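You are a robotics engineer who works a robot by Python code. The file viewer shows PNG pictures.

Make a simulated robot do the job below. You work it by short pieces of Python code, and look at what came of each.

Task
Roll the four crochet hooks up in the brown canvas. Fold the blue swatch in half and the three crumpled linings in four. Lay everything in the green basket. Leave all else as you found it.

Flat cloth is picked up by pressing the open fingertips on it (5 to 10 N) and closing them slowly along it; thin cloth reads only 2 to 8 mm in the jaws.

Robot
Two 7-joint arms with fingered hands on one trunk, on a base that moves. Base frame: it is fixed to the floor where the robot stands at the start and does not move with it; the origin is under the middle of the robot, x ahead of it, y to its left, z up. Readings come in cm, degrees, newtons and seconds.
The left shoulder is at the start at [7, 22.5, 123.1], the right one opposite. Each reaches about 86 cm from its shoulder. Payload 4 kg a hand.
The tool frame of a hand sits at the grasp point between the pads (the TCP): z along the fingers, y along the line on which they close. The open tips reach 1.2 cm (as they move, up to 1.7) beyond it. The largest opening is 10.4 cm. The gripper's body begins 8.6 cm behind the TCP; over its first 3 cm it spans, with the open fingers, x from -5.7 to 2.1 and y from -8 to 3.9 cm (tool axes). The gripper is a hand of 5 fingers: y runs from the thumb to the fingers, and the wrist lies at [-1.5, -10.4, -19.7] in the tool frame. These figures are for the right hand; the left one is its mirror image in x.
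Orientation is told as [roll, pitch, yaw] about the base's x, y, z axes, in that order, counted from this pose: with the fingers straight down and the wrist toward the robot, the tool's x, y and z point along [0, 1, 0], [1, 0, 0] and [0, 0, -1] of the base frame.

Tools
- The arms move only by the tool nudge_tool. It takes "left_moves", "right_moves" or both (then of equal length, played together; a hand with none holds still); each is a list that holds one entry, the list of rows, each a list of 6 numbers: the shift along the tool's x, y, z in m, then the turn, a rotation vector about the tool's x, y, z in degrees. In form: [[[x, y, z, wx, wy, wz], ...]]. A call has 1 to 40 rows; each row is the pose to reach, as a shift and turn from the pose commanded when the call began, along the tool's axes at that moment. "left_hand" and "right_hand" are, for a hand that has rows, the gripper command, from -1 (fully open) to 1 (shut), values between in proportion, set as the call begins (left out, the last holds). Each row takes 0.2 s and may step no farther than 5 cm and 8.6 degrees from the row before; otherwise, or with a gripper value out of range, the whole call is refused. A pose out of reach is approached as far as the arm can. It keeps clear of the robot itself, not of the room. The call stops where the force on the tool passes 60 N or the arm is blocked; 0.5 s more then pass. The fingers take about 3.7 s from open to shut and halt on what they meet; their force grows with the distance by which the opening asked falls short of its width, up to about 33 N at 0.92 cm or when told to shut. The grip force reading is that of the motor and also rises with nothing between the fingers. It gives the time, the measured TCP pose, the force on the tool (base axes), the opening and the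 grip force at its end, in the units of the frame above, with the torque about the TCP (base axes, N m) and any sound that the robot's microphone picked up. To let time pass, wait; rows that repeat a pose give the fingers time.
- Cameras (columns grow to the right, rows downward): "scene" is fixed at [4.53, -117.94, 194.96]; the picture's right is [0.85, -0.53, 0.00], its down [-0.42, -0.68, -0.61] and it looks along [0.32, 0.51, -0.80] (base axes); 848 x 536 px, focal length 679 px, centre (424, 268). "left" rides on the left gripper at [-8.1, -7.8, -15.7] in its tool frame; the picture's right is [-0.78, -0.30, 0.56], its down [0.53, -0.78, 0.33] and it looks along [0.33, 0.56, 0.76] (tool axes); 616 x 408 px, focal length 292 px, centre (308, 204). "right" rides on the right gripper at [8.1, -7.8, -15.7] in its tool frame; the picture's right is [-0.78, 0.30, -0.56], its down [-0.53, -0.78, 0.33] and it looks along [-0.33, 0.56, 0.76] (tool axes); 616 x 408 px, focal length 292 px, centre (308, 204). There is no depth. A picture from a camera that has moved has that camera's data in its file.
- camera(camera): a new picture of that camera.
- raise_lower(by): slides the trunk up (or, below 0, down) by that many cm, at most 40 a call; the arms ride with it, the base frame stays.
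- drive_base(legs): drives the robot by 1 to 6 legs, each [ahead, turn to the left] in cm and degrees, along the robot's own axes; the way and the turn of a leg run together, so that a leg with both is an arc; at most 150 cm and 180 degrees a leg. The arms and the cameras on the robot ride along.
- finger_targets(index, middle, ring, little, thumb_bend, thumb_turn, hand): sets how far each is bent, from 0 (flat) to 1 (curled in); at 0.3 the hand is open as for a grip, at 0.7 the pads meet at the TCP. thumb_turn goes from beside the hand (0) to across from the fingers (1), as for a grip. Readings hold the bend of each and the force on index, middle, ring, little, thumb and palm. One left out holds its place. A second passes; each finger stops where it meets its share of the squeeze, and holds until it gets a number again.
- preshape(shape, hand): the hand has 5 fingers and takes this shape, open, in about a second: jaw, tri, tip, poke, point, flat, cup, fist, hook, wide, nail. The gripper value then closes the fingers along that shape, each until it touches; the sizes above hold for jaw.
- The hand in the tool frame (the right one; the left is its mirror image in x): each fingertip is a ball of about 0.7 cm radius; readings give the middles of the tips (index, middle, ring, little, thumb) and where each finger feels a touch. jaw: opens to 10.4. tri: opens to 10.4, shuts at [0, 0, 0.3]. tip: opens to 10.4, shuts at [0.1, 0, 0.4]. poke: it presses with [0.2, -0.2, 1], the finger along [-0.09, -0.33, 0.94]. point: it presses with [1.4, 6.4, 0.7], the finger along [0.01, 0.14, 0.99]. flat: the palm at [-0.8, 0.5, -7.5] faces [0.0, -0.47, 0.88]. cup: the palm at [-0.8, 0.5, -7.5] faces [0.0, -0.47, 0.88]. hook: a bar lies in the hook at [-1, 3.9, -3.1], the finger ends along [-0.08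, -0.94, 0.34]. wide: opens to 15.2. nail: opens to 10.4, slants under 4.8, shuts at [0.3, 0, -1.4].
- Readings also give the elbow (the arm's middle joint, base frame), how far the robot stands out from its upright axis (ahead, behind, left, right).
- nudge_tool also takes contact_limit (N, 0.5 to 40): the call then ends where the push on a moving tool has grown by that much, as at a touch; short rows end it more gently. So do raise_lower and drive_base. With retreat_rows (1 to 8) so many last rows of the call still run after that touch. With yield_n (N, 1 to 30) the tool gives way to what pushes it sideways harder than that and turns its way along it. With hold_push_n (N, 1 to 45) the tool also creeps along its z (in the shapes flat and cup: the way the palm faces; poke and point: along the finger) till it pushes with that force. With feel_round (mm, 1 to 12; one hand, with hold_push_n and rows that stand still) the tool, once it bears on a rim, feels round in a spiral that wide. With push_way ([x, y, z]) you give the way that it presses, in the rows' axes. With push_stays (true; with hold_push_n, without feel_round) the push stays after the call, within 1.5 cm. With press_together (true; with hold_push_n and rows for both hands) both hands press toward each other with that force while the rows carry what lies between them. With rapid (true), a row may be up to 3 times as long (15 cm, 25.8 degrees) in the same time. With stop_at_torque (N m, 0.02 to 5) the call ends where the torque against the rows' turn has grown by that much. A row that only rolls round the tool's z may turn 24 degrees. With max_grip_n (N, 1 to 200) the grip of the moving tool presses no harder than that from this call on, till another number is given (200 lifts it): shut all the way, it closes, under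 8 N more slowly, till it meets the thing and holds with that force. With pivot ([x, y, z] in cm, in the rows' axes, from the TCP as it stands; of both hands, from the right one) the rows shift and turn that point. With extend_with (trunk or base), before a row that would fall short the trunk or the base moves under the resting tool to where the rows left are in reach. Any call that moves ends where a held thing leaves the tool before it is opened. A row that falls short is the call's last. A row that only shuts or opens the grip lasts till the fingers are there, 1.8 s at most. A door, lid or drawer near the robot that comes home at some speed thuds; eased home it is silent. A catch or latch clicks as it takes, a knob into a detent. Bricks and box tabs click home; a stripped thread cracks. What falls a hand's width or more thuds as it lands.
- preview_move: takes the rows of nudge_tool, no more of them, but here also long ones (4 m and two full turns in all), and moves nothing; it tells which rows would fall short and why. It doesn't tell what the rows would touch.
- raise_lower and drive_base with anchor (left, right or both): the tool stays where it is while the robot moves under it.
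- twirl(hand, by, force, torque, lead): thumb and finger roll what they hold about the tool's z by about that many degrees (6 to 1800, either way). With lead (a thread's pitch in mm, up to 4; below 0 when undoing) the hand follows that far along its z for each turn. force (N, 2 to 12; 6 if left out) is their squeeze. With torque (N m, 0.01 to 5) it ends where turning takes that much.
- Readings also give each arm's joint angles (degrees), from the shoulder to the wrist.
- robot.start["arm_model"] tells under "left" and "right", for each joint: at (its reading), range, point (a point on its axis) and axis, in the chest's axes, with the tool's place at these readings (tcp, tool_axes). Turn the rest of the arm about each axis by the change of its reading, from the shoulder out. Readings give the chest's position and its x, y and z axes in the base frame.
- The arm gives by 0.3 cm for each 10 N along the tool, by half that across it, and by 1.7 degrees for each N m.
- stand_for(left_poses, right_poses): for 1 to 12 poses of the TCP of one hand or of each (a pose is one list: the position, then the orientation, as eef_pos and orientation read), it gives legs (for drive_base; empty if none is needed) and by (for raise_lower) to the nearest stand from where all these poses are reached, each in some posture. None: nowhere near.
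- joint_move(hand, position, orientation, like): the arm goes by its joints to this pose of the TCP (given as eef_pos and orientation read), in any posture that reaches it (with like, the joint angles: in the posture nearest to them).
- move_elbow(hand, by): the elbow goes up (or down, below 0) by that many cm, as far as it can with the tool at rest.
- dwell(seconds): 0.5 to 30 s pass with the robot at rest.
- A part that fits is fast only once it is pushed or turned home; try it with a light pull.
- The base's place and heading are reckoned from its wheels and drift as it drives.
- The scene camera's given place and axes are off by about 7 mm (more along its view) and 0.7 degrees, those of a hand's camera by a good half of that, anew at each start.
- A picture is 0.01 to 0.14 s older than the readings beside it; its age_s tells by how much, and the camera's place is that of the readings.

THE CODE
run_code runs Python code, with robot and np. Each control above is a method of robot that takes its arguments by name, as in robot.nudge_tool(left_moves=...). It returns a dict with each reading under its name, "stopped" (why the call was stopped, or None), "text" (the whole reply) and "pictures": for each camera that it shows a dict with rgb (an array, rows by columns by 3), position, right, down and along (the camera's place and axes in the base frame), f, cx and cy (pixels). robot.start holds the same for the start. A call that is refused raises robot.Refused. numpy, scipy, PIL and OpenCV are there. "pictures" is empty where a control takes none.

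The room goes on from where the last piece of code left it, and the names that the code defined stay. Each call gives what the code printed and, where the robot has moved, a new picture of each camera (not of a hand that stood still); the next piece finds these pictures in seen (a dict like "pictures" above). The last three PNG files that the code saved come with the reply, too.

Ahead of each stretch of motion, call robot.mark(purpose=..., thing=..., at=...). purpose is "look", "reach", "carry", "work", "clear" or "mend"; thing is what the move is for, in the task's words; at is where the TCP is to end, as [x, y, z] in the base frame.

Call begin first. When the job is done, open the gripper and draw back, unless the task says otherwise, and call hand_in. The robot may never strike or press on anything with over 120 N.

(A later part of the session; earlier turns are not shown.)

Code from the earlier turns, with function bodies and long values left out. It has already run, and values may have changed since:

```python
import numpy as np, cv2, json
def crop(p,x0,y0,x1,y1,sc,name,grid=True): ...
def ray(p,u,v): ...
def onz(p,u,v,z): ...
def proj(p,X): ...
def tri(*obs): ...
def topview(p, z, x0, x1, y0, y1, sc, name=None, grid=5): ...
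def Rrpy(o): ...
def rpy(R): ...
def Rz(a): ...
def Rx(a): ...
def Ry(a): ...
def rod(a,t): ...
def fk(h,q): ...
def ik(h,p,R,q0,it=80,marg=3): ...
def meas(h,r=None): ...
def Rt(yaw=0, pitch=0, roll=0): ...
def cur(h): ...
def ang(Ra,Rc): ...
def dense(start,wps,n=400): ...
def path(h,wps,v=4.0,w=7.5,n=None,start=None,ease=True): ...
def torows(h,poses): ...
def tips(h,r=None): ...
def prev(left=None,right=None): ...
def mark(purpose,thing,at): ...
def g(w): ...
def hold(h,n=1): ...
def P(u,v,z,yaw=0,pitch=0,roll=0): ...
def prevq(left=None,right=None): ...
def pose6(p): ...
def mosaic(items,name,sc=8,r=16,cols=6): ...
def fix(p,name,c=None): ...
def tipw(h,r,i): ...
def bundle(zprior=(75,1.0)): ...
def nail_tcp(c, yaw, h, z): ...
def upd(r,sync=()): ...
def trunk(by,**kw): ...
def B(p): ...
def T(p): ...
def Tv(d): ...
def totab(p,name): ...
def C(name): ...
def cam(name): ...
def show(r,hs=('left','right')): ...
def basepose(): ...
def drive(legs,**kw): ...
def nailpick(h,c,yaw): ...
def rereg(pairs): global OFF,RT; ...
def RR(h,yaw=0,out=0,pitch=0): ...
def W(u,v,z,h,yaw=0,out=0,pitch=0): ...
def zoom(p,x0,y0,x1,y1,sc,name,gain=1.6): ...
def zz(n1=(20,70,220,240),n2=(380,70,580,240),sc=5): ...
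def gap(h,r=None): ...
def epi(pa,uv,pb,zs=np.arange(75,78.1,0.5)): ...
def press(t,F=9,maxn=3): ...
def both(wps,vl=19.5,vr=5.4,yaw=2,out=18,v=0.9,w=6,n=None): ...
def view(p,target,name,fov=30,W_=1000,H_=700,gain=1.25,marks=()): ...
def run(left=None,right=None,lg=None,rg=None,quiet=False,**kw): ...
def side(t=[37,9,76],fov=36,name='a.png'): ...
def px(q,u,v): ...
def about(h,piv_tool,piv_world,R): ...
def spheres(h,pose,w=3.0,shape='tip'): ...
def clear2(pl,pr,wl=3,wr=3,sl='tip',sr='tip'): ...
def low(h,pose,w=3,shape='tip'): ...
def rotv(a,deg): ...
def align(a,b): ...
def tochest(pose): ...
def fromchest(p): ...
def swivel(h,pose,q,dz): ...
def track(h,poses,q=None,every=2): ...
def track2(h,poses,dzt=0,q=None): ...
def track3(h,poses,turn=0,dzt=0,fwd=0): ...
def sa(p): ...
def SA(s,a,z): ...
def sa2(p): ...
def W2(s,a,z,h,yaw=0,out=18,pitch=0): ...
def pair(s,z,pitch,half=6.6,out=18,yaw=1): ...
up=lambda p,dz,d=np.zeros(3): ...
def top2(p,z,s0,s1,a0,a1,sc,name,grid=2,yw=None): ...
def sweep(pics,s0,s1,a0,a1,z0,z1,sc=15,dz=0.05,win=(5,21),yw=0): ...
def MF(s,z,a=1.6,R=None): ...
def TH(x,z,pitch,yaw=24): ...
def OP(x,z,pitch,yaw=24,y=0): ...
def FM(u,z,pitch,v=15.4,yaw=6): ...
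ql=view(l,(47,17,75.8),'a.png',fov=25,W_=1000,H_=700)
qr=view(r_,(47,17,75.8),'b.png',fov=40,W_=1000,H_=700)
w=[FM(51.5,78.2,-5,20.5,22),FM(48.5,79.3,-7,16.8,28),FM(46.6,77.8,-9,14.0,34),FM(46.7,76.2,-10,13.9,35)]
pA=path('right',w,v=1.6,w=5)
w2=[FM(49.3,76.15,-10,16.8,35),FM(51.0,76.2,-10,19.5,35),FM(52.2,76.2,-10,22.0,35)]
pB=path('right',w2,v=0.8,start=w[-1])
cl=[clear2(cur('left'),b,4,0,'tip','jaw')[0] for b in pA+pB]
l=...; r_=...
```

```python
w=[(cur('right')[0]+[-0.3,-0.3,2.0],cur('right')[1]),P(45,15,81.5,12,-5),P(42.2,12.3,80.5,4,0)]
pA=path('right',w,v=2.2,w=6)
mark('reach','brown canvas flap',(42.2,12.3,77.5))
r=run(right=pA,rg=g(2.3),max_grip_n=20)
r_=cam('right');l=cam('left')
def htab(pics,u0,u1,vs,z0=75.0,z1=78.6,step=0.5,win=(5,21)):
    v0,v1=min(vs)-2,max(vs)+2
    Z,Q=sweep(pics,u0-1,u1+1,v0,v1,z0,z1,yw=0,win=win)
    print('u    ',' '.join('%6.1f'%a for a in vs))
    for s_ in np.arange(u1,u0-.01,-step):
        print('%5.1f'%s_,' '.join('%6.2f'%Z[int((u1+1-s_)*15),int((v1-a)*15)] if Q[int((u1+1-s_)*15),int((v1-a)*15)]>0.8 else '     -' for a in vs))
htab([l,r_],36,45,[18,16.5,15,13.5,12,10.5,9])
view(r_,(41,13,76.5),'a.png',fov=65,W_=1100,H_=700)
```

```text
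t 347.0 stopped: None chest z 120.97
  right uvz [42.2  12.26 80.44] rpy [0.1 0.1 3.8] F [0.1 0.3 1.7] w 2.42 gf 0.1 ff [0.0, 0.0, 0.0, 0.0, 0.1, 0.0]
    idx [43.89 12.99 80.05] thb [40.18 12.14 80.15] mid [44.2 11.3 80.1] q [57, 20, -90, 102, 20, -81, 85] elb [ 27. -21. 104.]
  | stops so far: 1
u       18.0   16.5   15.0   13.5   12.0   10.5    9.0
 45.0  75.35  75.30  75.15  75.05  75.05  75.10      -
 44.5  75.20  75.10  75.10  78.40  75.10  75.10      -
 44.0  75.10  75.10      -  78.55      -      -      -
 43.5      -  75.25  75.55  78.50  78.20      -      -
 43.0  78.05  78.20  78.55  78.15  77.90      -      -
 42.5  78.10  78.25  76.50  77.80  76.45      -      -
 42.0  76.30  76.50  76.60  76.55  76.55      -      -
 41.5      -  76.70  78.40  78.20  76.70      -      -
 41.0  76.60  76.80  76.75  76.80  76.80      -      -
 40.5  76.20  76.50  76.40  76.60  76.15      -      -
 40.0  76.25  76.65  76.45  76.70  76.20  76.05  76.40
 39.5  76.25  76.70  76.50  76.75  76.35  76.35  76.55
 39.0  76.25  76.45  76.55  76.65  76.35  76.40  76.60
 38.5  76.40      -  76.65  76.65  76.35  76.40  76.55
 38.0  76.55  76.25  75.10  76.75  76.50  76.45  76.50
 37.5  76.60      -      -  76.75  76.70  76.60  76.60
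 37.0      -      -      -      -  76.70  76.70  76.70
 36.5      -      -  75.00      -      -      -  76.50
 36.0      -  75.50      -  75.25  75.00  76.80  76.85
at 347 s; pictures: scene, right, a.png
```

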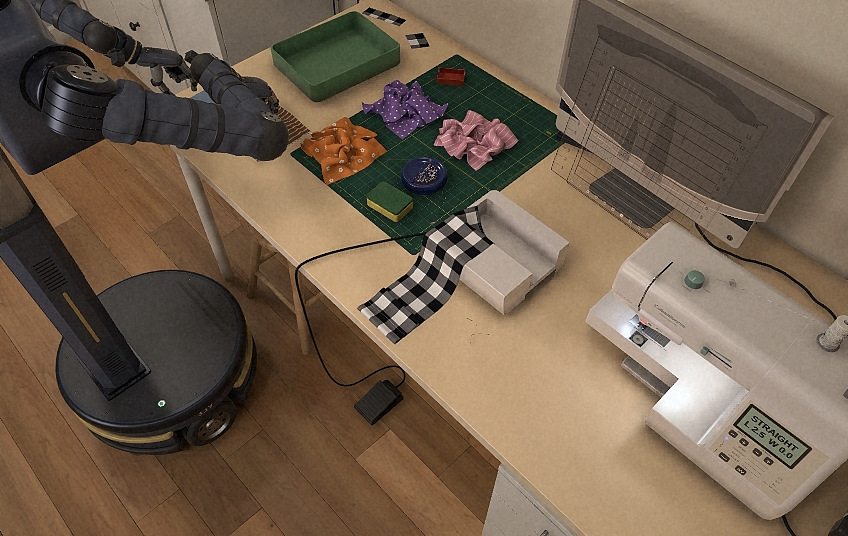

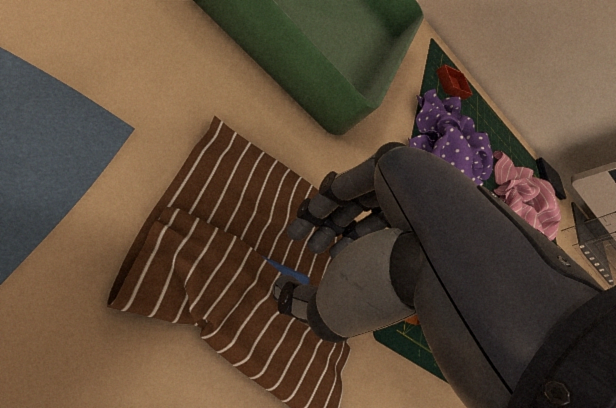

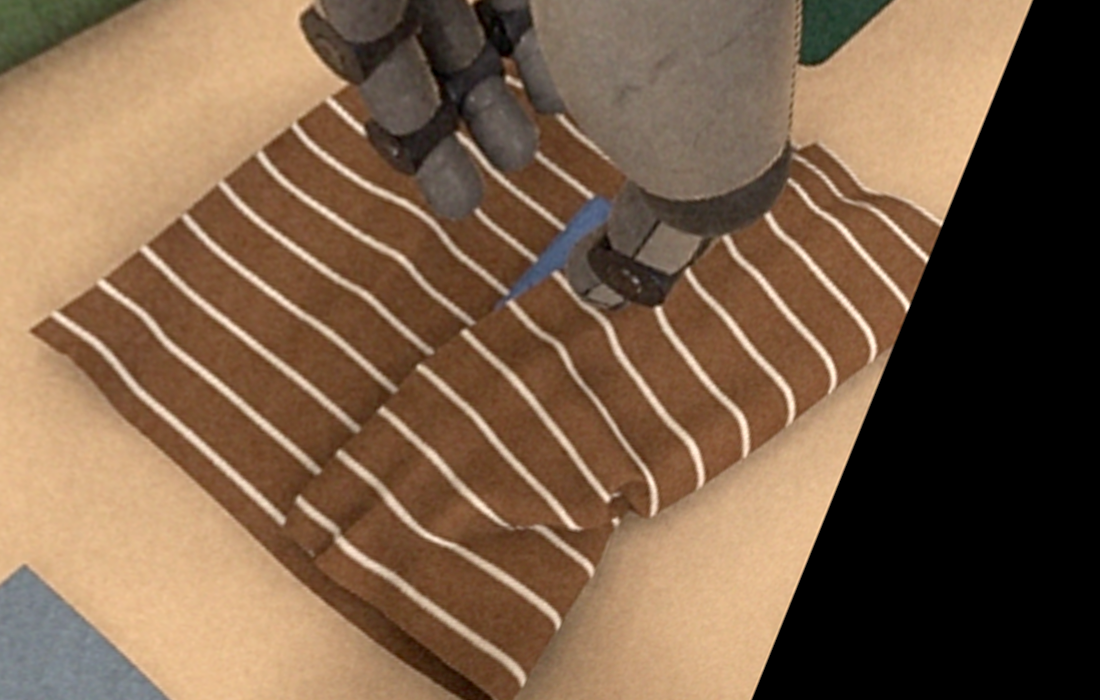

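```python
tg=P(40.75,12.4,77.5,3,0)
r=run(right=path('right',[P(40.8,12.4,79,3,0),tg],n=5),quiet=True)
mark('mend','brown canvas flap',P(30,12,77)[0])
r=press({'right':tg},6)
r=run(right=hold('right',12),rg=1,hold_push_n=5,max_grip_n=7.9)
print(r['right_fingertips'])
r_=cam('right');l=cam('left')
view(r_,(41,13,76.5),'a.png',fov=50,W_=1000,H_=650);view(l,(41,13,76.5),'b.png',fov=30,W_=1000,H_=650)
```

```text
t 349.6 stopped: None chest z 120.97
  right uvz [40.78 12.38 77.61] rpy [0.1 0.2 3.1] F [-0.2 -0.5  4.3] w 2.2 gf 0.0 ff [0.0, 0.0, 0.0, 0.0, 0.2, 0.1]
    idx [42.57 13.09 77.18] thb [38.82 12.25 77.35] mid [42.7 11.3 77.2] q [53, 19, -91, 100, 16, -80, 87] elb [ 26. -20. 102.]
  | stops so far: 1
t 353.4 stopped: None chest z 120.97
  right uvz [40.74 12.45 77.66] rpy [0.1 0.1 3.1] F [-1.3  1.6  5.3] w 0.0 gf 7.7 ff [0.0, 0.0, 0.1, 0.0, 1.8, 0.0]
    idx [41.18 13.25 77.24] thb [39.97 12.22 77.28] mid [41.1 11.3 77.2] q [53, 19, -91, 100, 16, -80, 87] elb [ 26. -20. 102.]
  | right_touch: [-, -, -, -, [0.26, -1.15, 1.32]] | stops so far: 1
[[0.77, 0.48, 0.42], [-1.13, 0.3, 0.42], [-2.7, -0.03, -0.01], [-4.26, 0.2, -1.25], [-0.19, -0.78, 0.38]]
at 353 s; pictures: scene, right, a.png, b.png
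```

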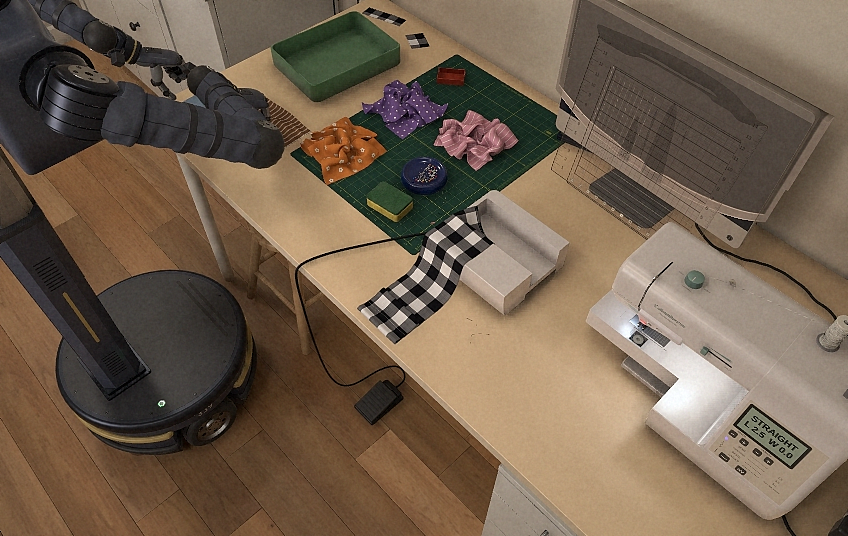

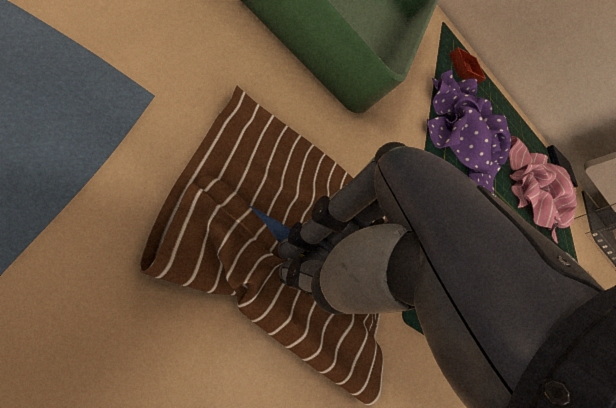

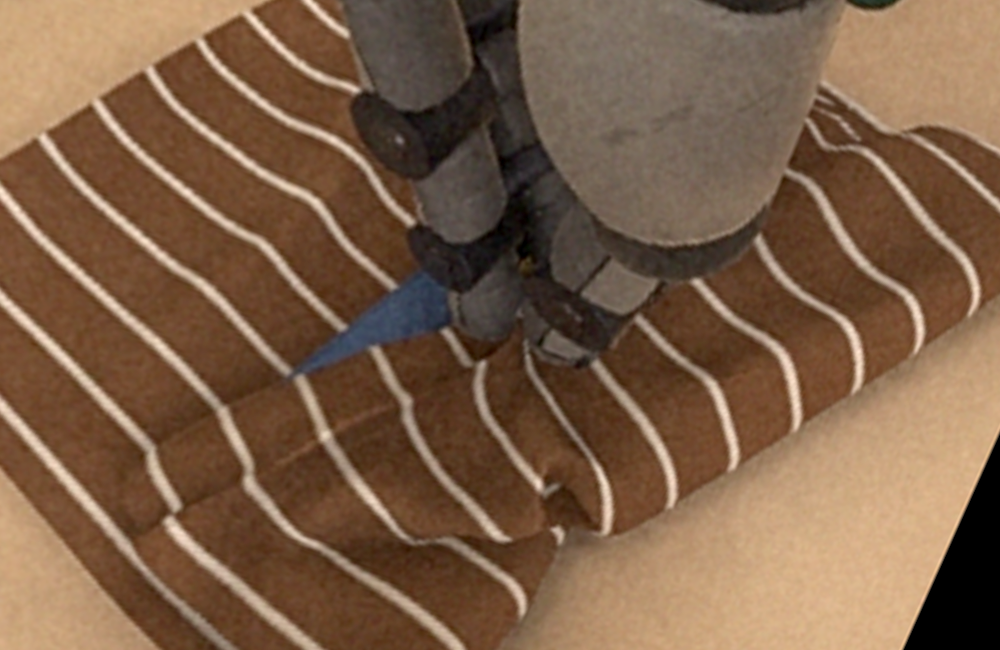

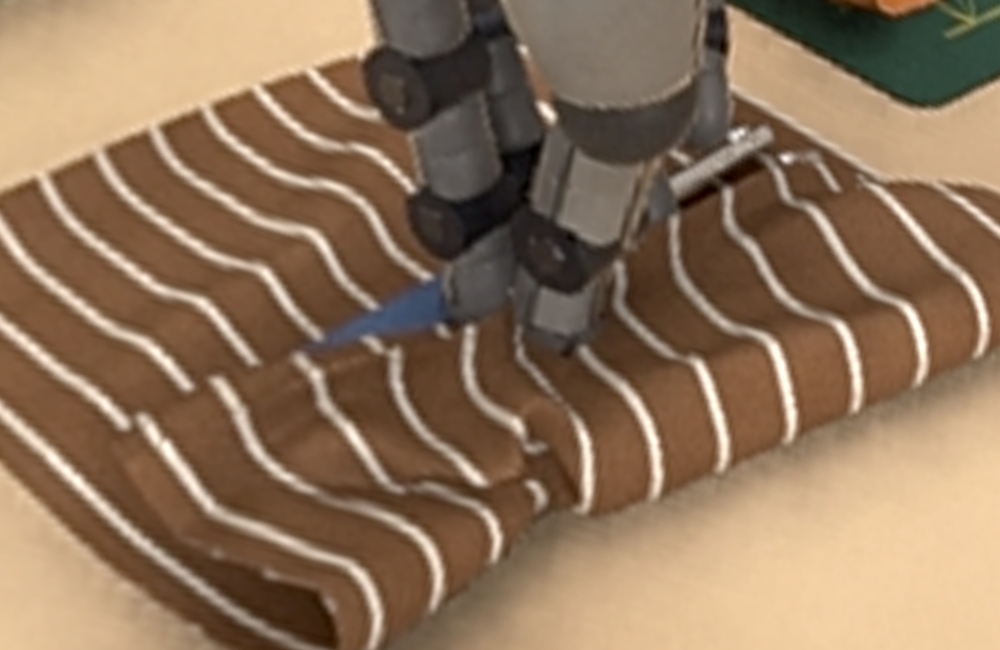

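```python
w=[P(40.5,12.4,78.8,3,0),P(39.6,12.4,80.6,3,0),P(37.8,12.4,81.6,3,2),P(35.3,12.4,81.2,3,4)]
r=run(right=hold('right',1)+path('right',w,v=0.9),rg=1,max_grip_n=12)
r_=cam('right');l=cam('left')
view(r_,(38,13,77.5),'a.png',fov=60,W_=1000,H_=650);view(l,(39,13,77.5),'b.png',fov=40,W_=1000,H_=650)
```

```text
t 356.1 stopped: None chest z 121.04
  right uvz [35.36 12.4  81.13] rpy [-0.3  4.   3. ] F [ 0.8 -0.7  0.9] w 0.0 gf 12.5 ff [0.0, 0.0, 0.1, 0.0, 0.0, 0.0]
    idx [35.6  12.97 80.69] thb [34.57 12.16 80.81] mid [35.7 11.3 80.8] q [53, 20, -90, 112, 20, -91, 89] elb [ 26. -21. 102.]
  | stops so far: 1
at 356 s; pictures: scene, right, a.png, b.png
```

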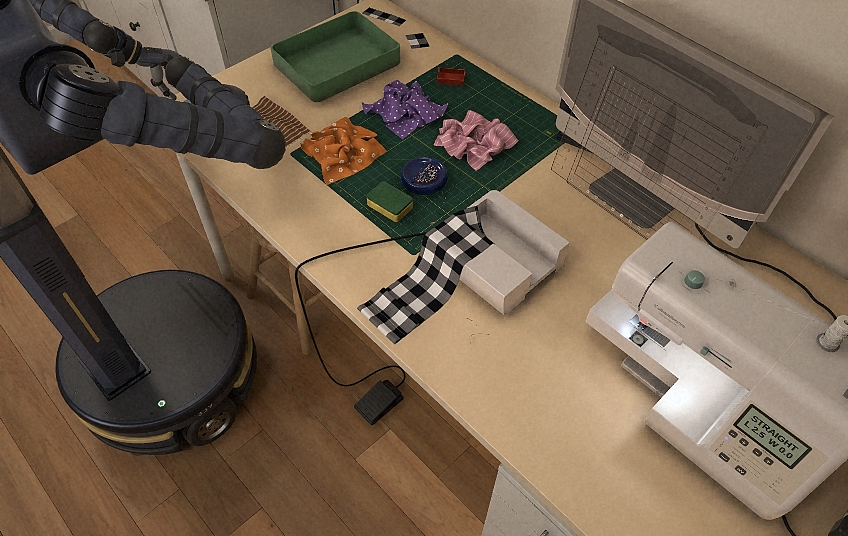

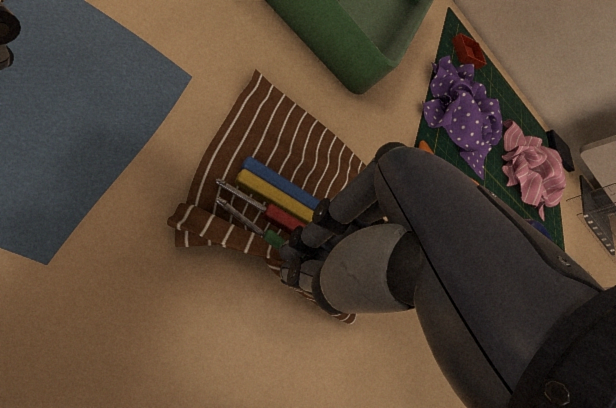

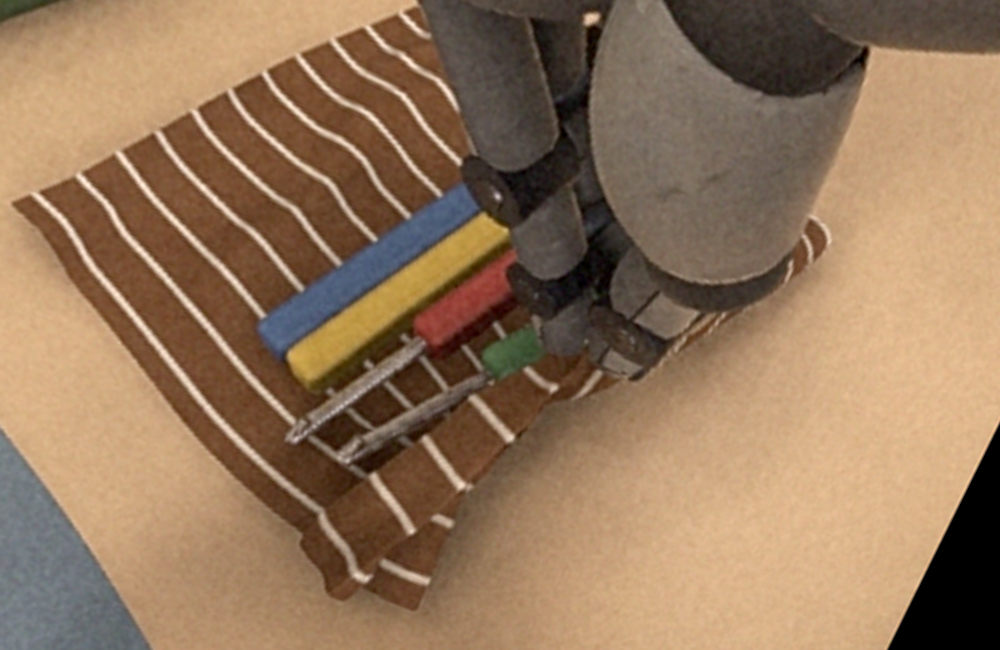

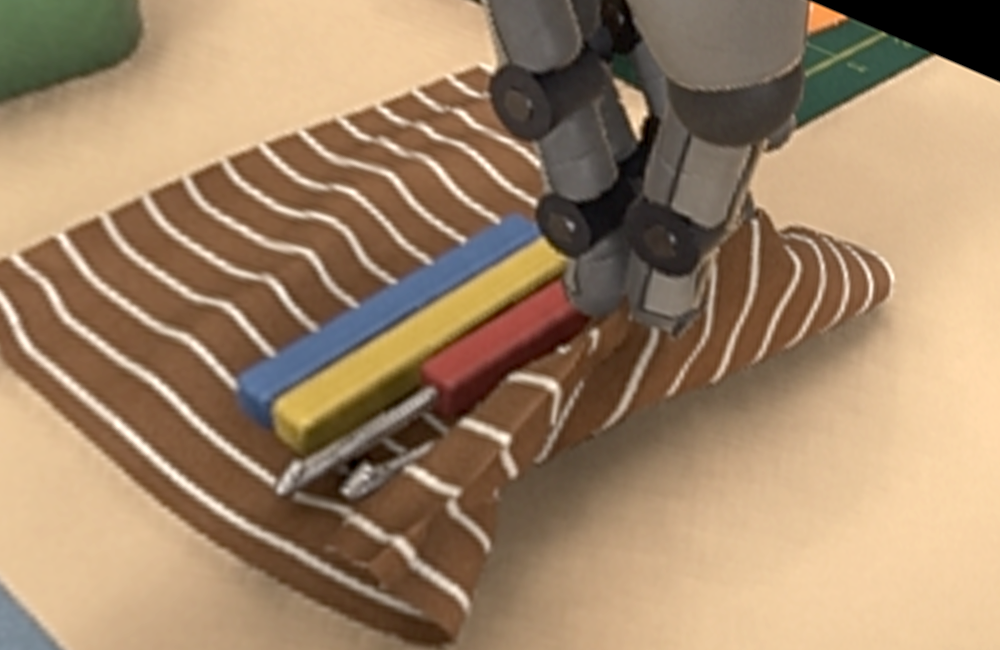

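```python
w=[P(33,12.4,79.8,3,5),P(31.2,12.4,78,3,6),P(30.2,12.4,76.8,3,6)]
r=run(right=path('right',w,v=0.9))
r_=cam('right');l=cam('left')
view(r_,(36,13,76),'a.png',fov=60,W_=1000,H_=650);view(l,(37,13,76),'b.png',fov=42,W_=1000,H_=650)
```

```text
t 358.7 stopped: None chest z 121.05
  right uvz [30.26 12.37 76.79] rpy [-0.2  6.   3.1] F [ 1.8 -1.5  2.3] w 0.0 gf 11.6 ff [0.0, 0.0, 0.0, 0.1, 0.1, 0.0]
    idx [30.48 12.94 76.34] thb [29.45 12.14 76.49] mid [30.6 11.2 76.4] q [48, 20, -94, 112, 15, -91, 94] elb [ 24. -20.  99.]
  | stops so far: 1
at 359 s; pictures: scene, right, a.png, b.png
```

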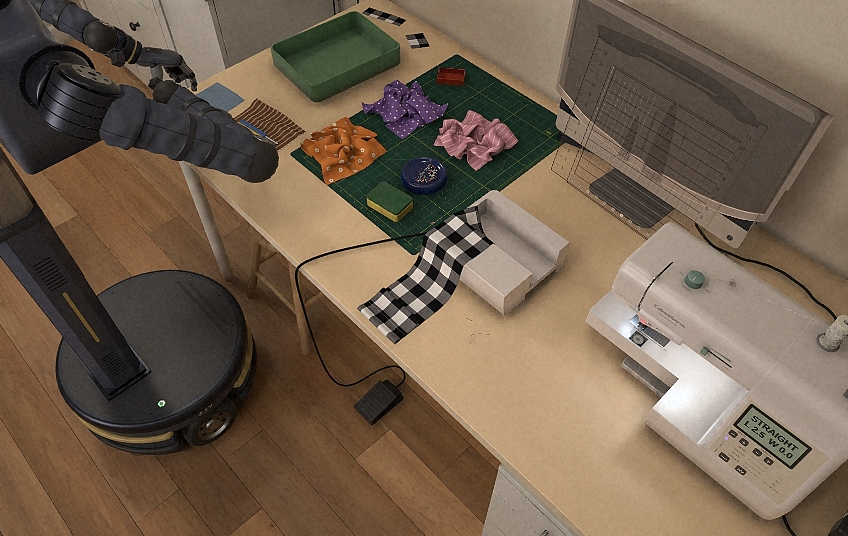

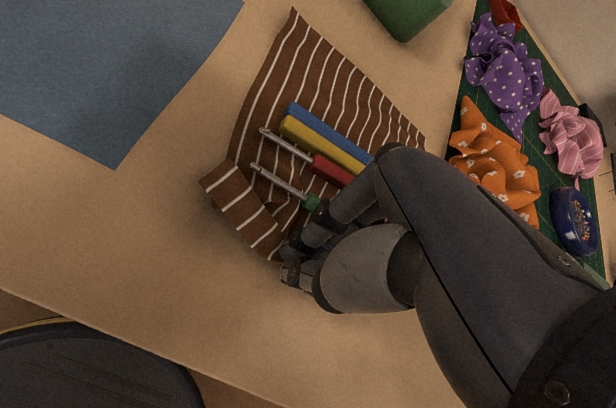

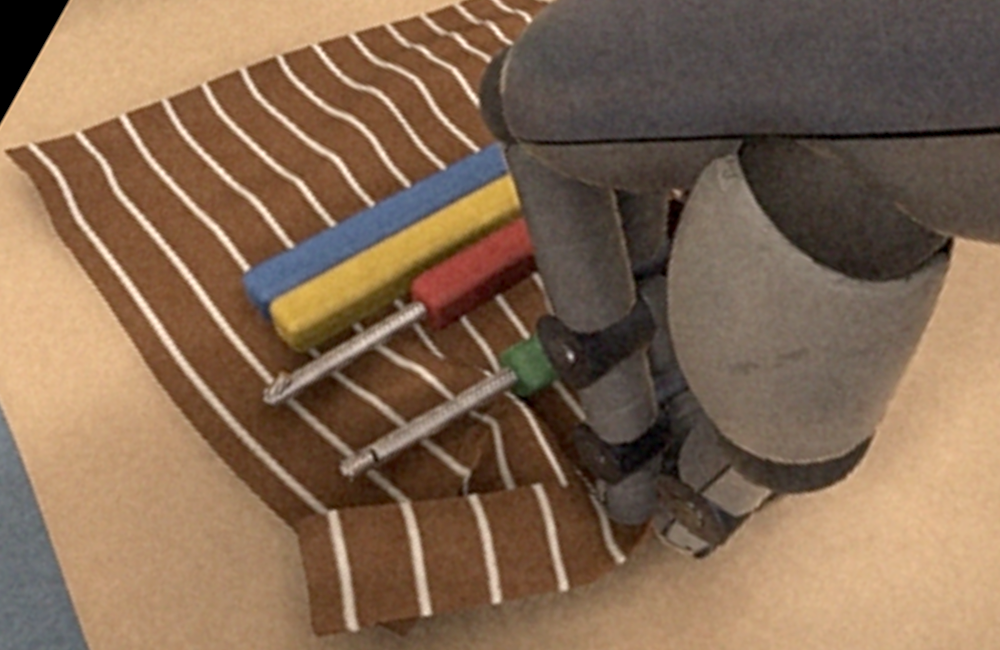

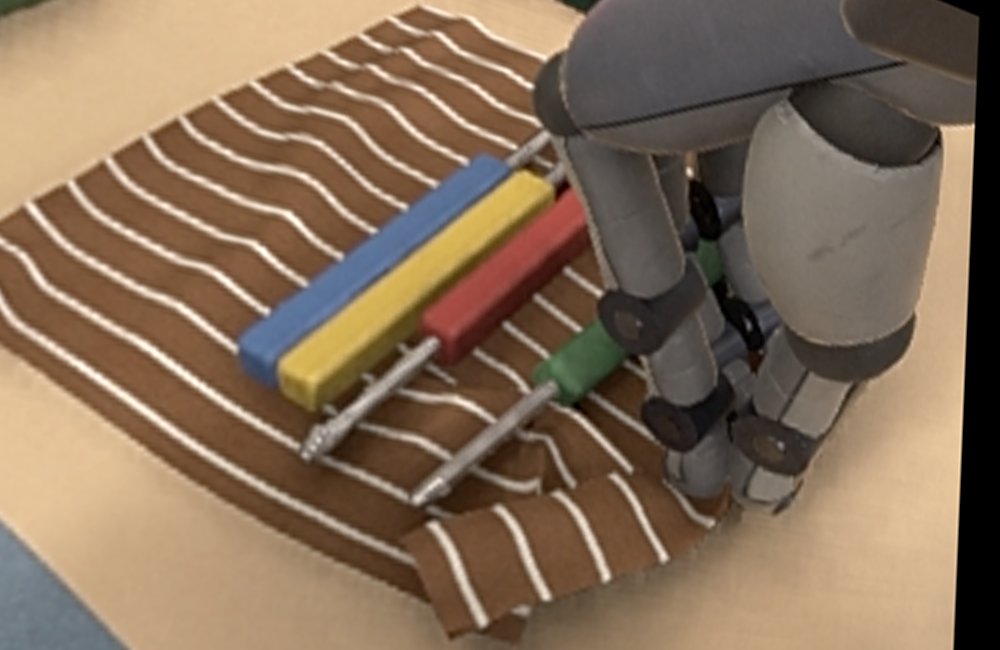

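```python
w=[P(30.3,12.4,78.2,3,5),P(32,11.8,81,3,2),P(35.3,10.6,81,3,-2)]
mark('reach','green crochet hook',(35.3,10.6,76.4))
r=run(right=hold('right',3)+path('right',w,v=1.3),rg=g(2.0),max_grip_n=20)
r_=cam('right');l=cam('left')
topview(r_,76.25,26,54,-2,26,36,'a.png',grid=2);topview(l,76.25,26,54,-2,26,36,'b.png',grid=2)
htab([l,r_],28,51,[19,17,15,13],step=1)
```

```text
t 362.0 stopped: None chest z 121.07
  right uvz [35.4  10.61 80.98] rpy [-0.1 -2.1  3.1] F [-0.2  0.9  0.6] w 2.16 gf 0.0 ff [0.1, 0.0, 0.0, 0.0, 0.1, 0.1]
    idx [37.15 11.28 80.63] thb [33.6  10.5  80.58] mid [37.3  9.6 80.6] q [52, 24, -93, 116, 12, -91, 92] elb [ 25. -22. 102.]
  | stops so far: 1
u       19.0   17.0   15.0   13.0
 51.0      -      -      -      -
 50.0      -      -  75.55  75.30
 49.0  75.80  75.25  75.10  75.15
 48.0  75.20  75.10  75.10  75.10
 47.0  75.05  75.10  75.15  77.85
 46.0  75.10  75.10  75.10  77.65
 45.0  75.05  77.50  77.50  75.65
 44.0  75.10  77.50  75.45  75.20
 43.0  75.20  75.20  75.10  75.10
 42.0  75.10  75.10  78.00  77.65
 41.0  75.05  77.70  77.55  77.50
 40.0  75.05  77.55      -  76.80
 39.0  75.05  76.80      -  76.35
 38.0  75.05  76.70  77.10  77.00
 37.0      -  75.15  76.45  76.80
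 36.0  75.15  75.55  75.95      -
 35.0  75.10      -      -  77.40
 34.0      -      -  75.80      -
 33.0  76.55  77.40      -  77.80
 32.0  76.15  77.05  77.20  77.90
 31.0  75.35  76.80  77.05      -
 30.0      -      -      -  76.60
 29.0      -      -      -      -
 28.0      -      -      -      -
at 362 s; pictures: scene, right, a.png, b.png
```

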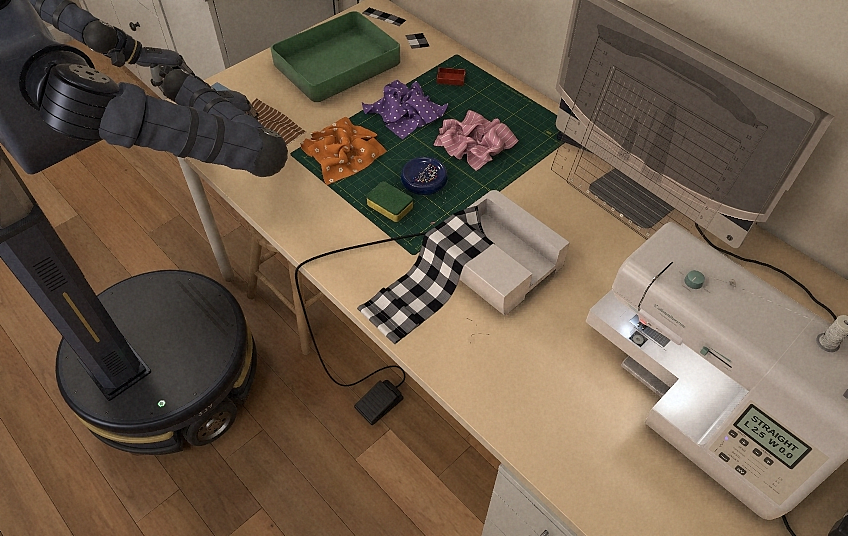

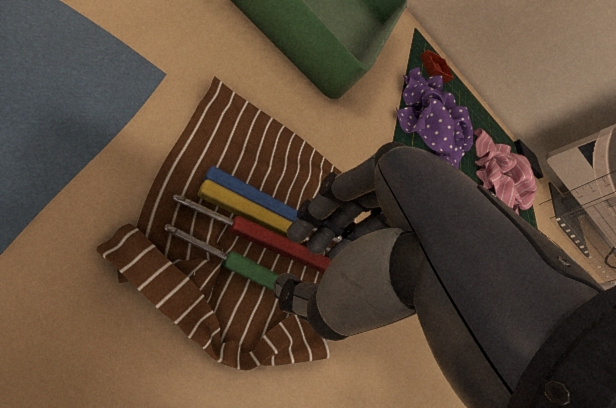

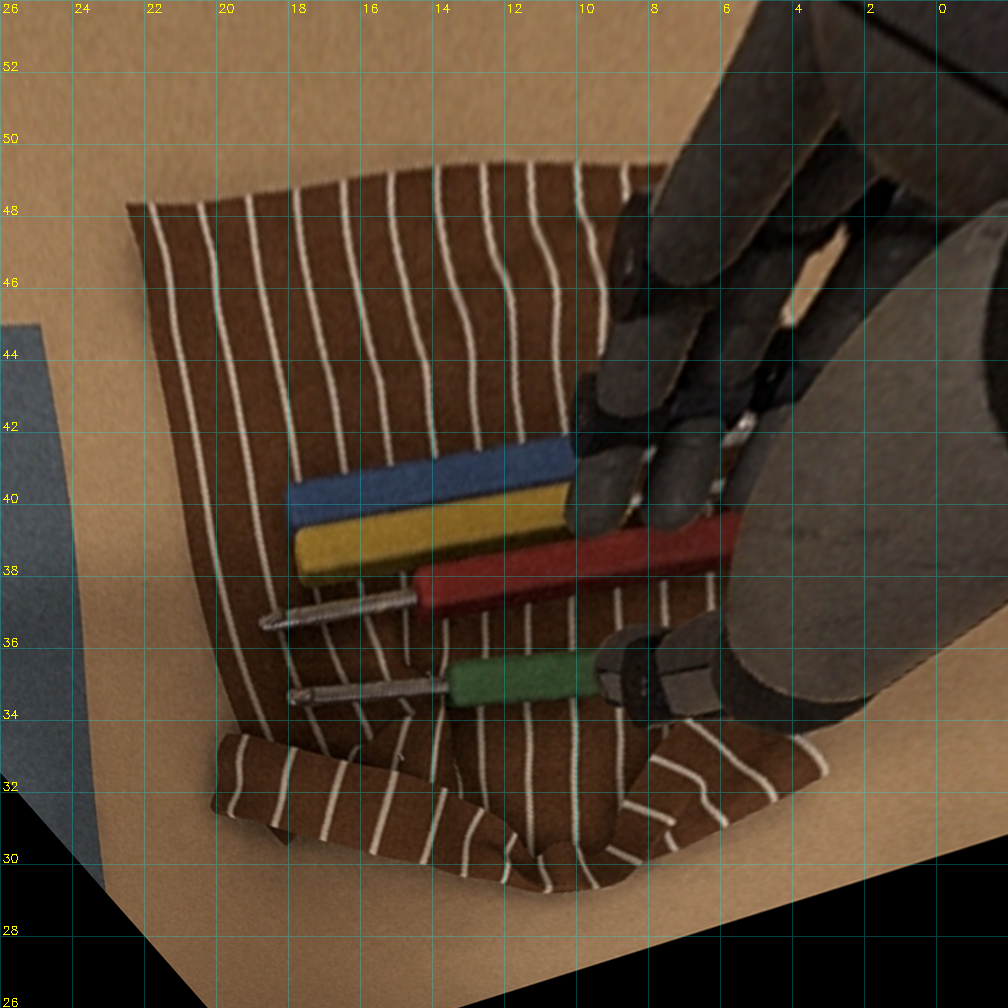

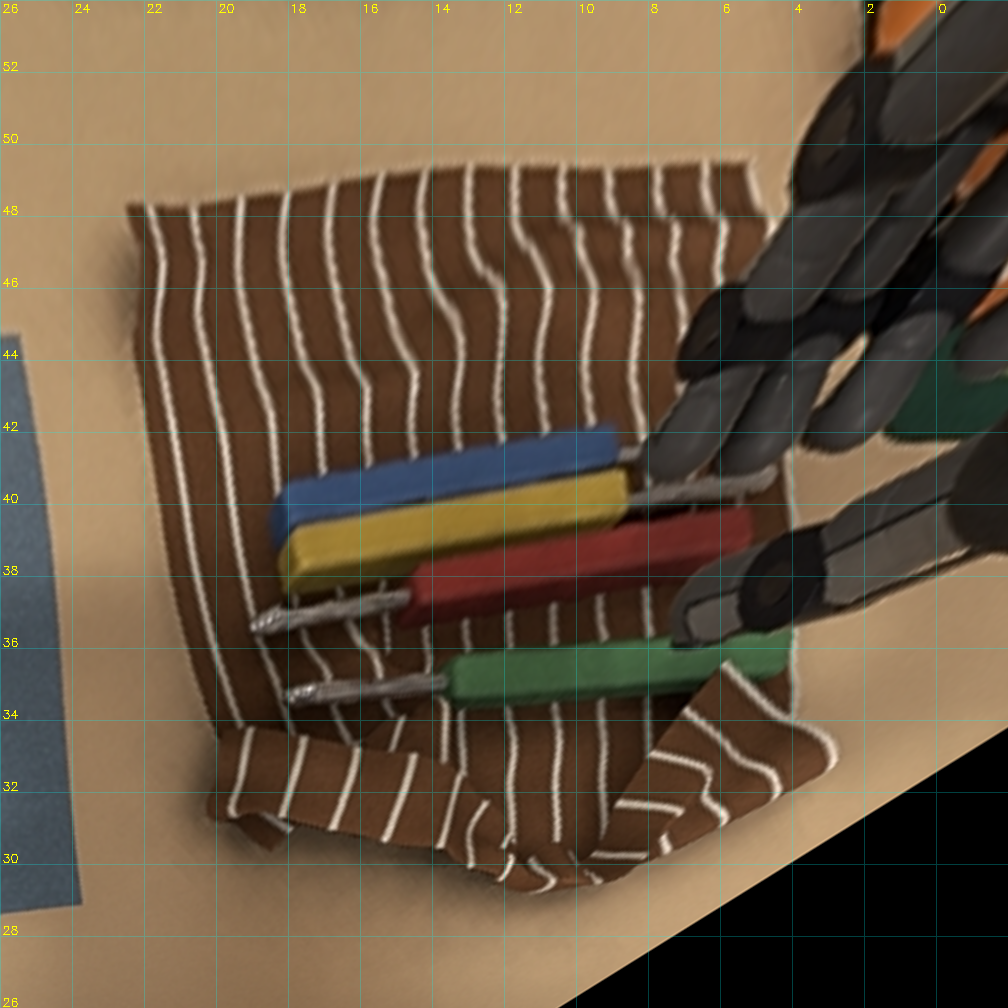

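```python
tg=P(35.35,9.7,76.35,4.5,-2)
r=run(right=path('right',[P(35.3,9.9,78.5,4.5,-2),tg],v=1.0),rg=g(1.9),quiet=True)
r=run(right=[tg]*2,hold_push_n=3)
r=run(right=hold('right',5),rg=1,max_grip_n=5)
print(r['right_fingertips'])
r_=cam('right');l=cam('left')
view(r_,(36,11,76),'a.png',fov=50,W_=1000,H_=650);view(l,(36,11,76),'b.png',fov=35,W_=1000,H_=650)
```

```text
t 364.3 stopped: None chest z 120.97
  right uvz [35.33  9.72 76.48] rpy [-0.1 -2.3  4.4] F [-0.5  0.3  3.8] w 1.76 gf 0.1 ff [0.0, 1.7, 0.1, 0.1, 0.0, 0.0]
    idx [36.92 10.43 76.14] thb [33.54  9.57 76.08] mid [37.   8.7 76.1] q [49, 25, -96, 111, 8, -84, 93] elb [ 24. -23. 101.]
  | right_touch: [-, [-1.06, 3.11, 0.25], -, -, -] | stops so far: 1
t 366.0 stopped: None chest z 120.97
  right uvz [35.36  9.74 76.49] rpy [-0.1 -2.2  4.4] F [-0.2  0.5  3.7] w 0.37 gf 4.9 ff [4.9, 3.0, 1.2, 0.1, 7.7, 0.0]
    idx [36.45 10.41 76.  ] thb [34.06  9.73 76.02] mid [36.3  8.7 76.1] q [49, 25, -96, 111, 8, -84, 93] elb [ 24. -23. 101.]
  | right_touch: [[0.67, 0.59, 0.52], [-1.06, 0.48, 0.45], [-2.74, -0.06, 0.09], -, [0.01, -0.66, 0.32]] | stops so far: 1
[[0.58, 1.12, 0.53], [-1.09, 0.85, 0.43], [-2.77, 0.56, -0.01], [-4.37, 0.56, -1.19], [0.09, -1.31, 0.42]]
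at 366 s; pictures: scene, right, a.png, b.png
```

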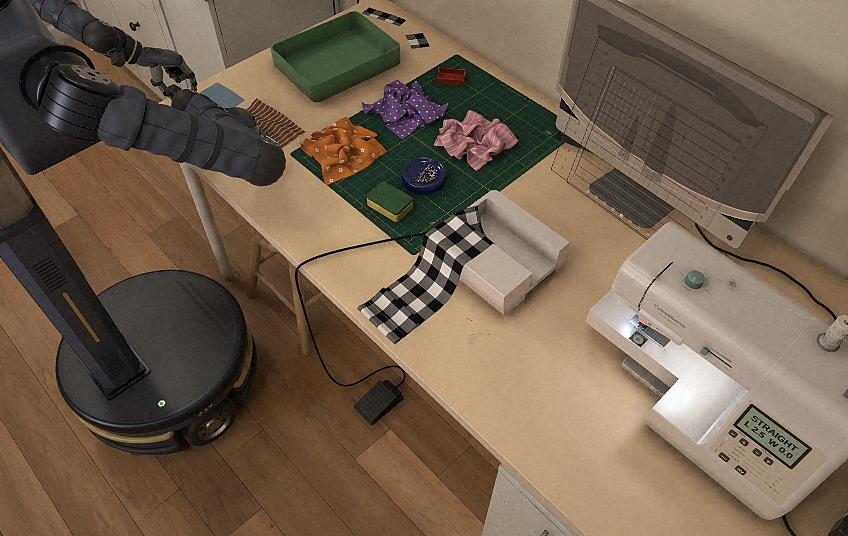

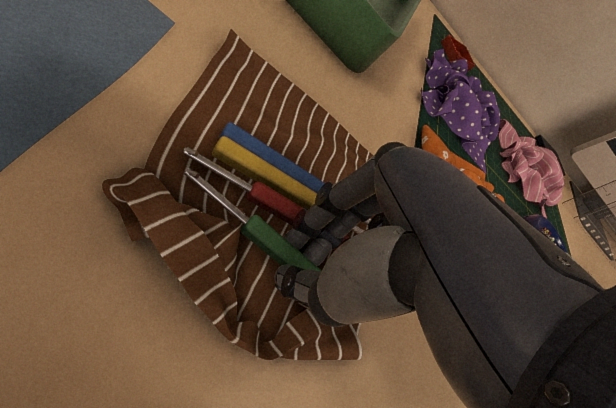

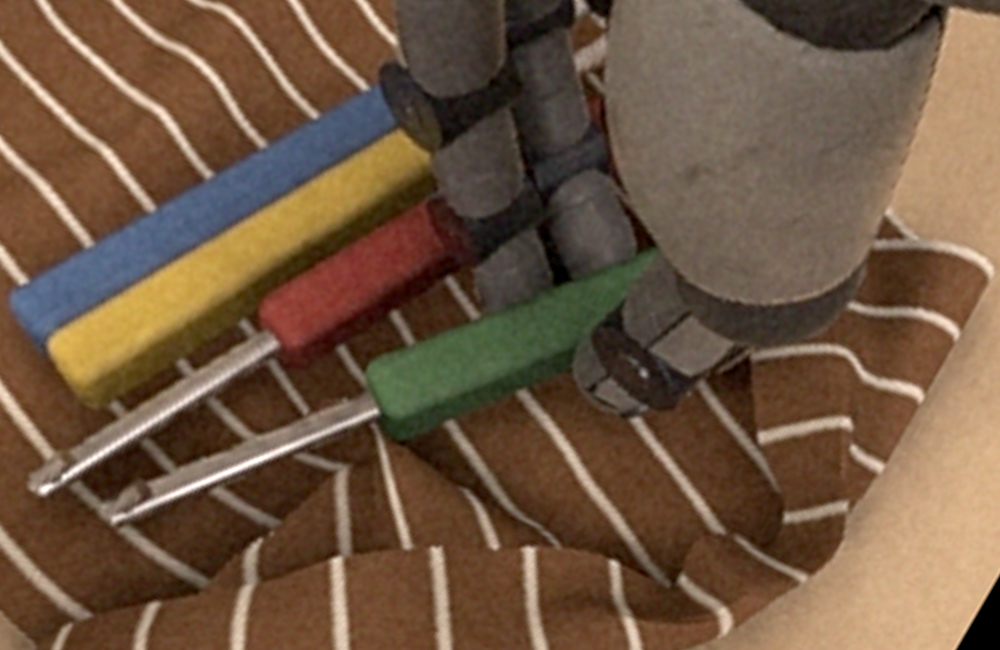

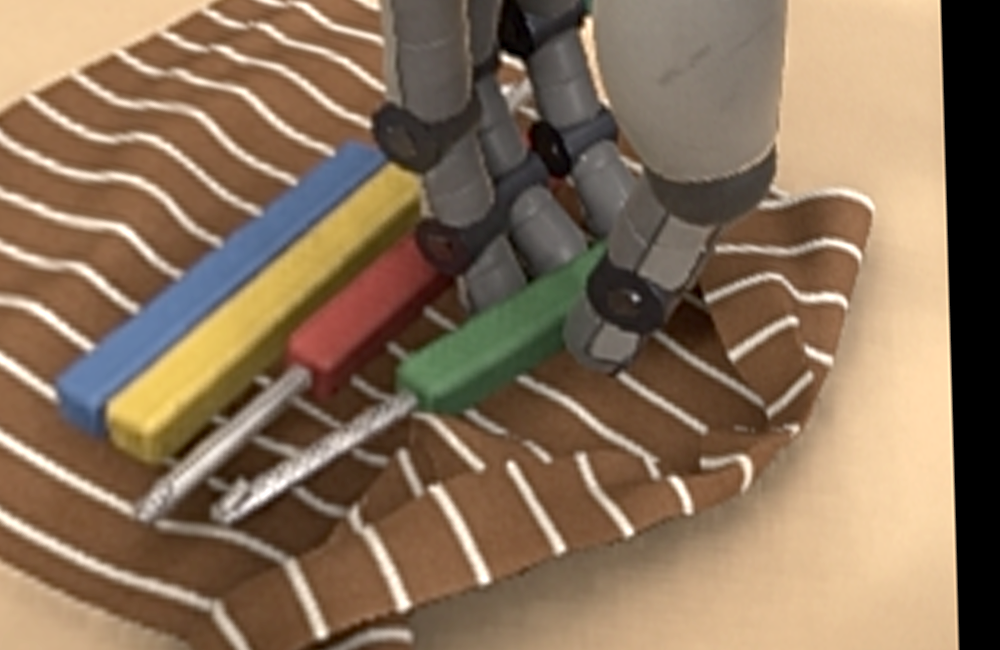

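```python
mark('carry','green crochet hook',(39.4,10.7,77.6))
r=run(right=path('right',[P(35.4,9.75,77.6,5,-2),P(36.5,10,78.7,10,-2),P(39.35,10.7,78.5,18.5,-2)],v=0.9,w=4))
print(r['right_fingertips'])
r_=cam('right');l=cam('left')
qr=view(r_,(39,13,77),'a.png',fov=50,W_=1000,H_=650);ql=view(l,(39,13,77),'b.png',fov=35,W_=1000,H_=650)
```

```text
t 368.3 stopped: None chest z 121.03
  right uvz [39.41 10.7  78.58] rpy [ 0.1 -2.  18.3] F [ 0.2 -0.   1. ] w 0.37 gf 4.8 ff [4.9, 1.5, 1.5, 0.1, 7.6, 0.0]
    idx [40.31 11.61 78.09] thb [38.15 10.38 78.11] mid [40.6  9.9 78.2] q [56, 27, -96, 108, 16, -69, 79] elb [ 26. -24. 104.]
  | right_touch: [[0.67, 0.61, 0.42], [-1.02, 0.26, 0.44], [-2.74, -0.04, 0.11], -, [0.03, -0.71, 0.37]] | stops so far: 1
[[0.58, 1.12, 0.53], [-1.09, 0.85, 0.43], [-2.76, 0.58, -0.02], [-4.37, 0.56, -1.19], [0.09, -1.31, 0.42]]
at 369 s; pictures: scene, right, a.png, b.png
```

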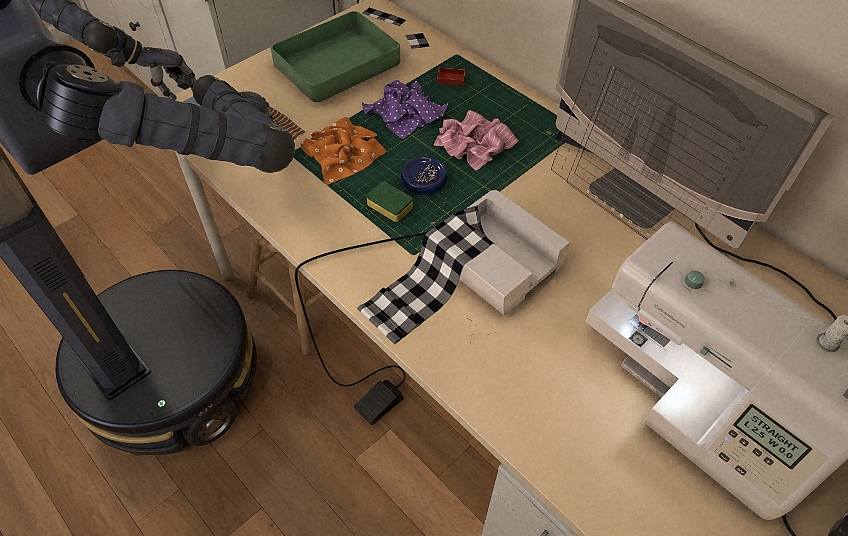

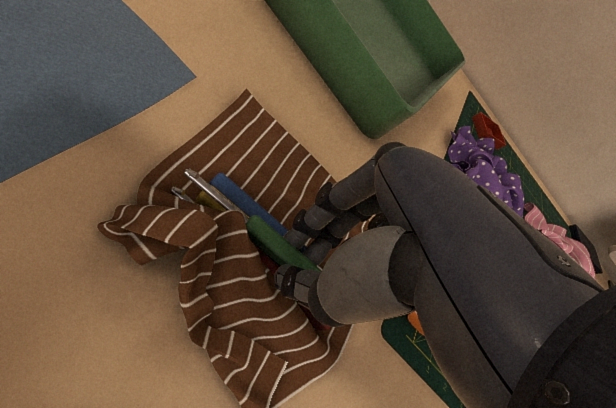

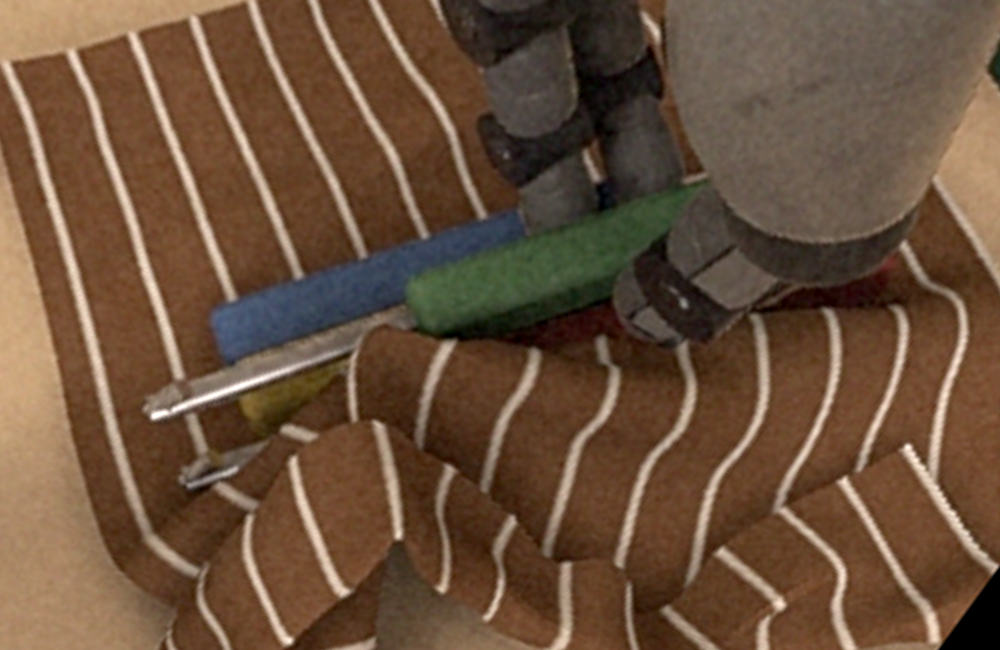

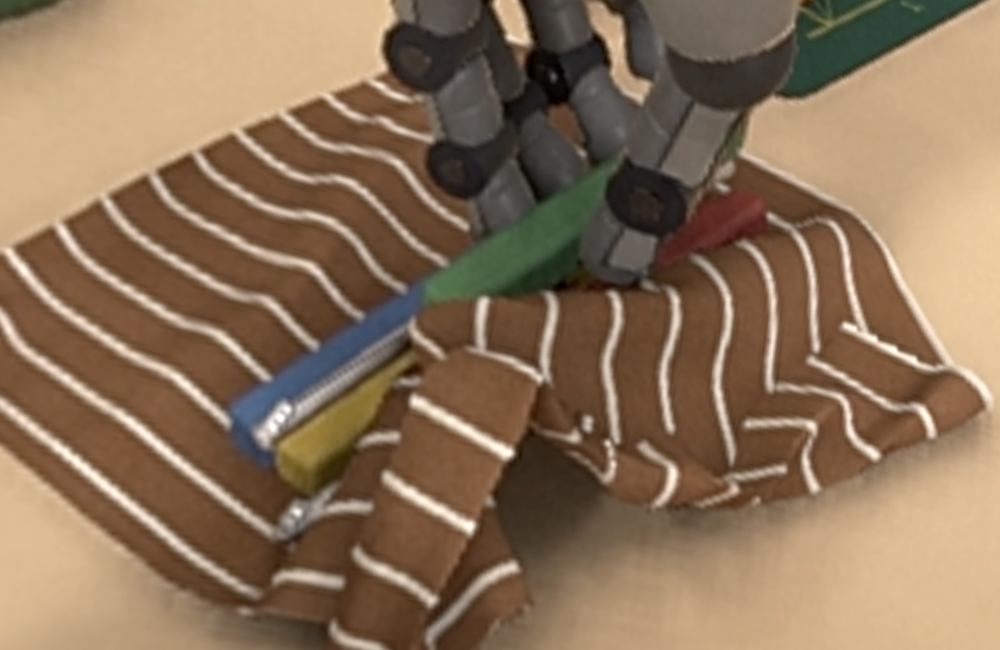

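```python
mark('mend','green crochet hook',(37.3,10.3,76.5))
w=[P(36.8,10.3,78.5,18.5,-2),P(35.7,10.15,77.5,18.5,-2),P(35.6,10.15,76.55,18.5,-2)]
r=run(right=path('right',w,v=0.8,w=4))
r_=cam('right');l=cam('left')
topview(r_,76.25,26,46,0,24,42,'a.png',grid=2);topview(l,76.25,26,46,0,24,42,'b.png',grid=2)
```

```text
t 370.7 stopped: None chest z 121.03
  right uvz [35.57 10.17 76.6 ] rpy [ 0.1 -2.  18.3] F [2.3 0.1 1.6] w 0.37 gf 4.8 ff [4.9, 1.8, 1.2, 0.1, 7.7, 0.1]
    idx [36.47 11.08 76.11] thb [34.31  9.85 76.13] mid [36.7  9.4 76.2] q [52, 28, -97, 112, 10, -72, 82] elb [ 24. -25. 102.]
  | right_touch: [[0.7, 0.54, 0.43], [-1.08, 0.56, 0.42], [-2.64, -0.07, 0.06], -, [-0.04, -0.76, 0.3]] | stops so far: 1
at 371 s; pictures: scene, right, a.png, b.png
```

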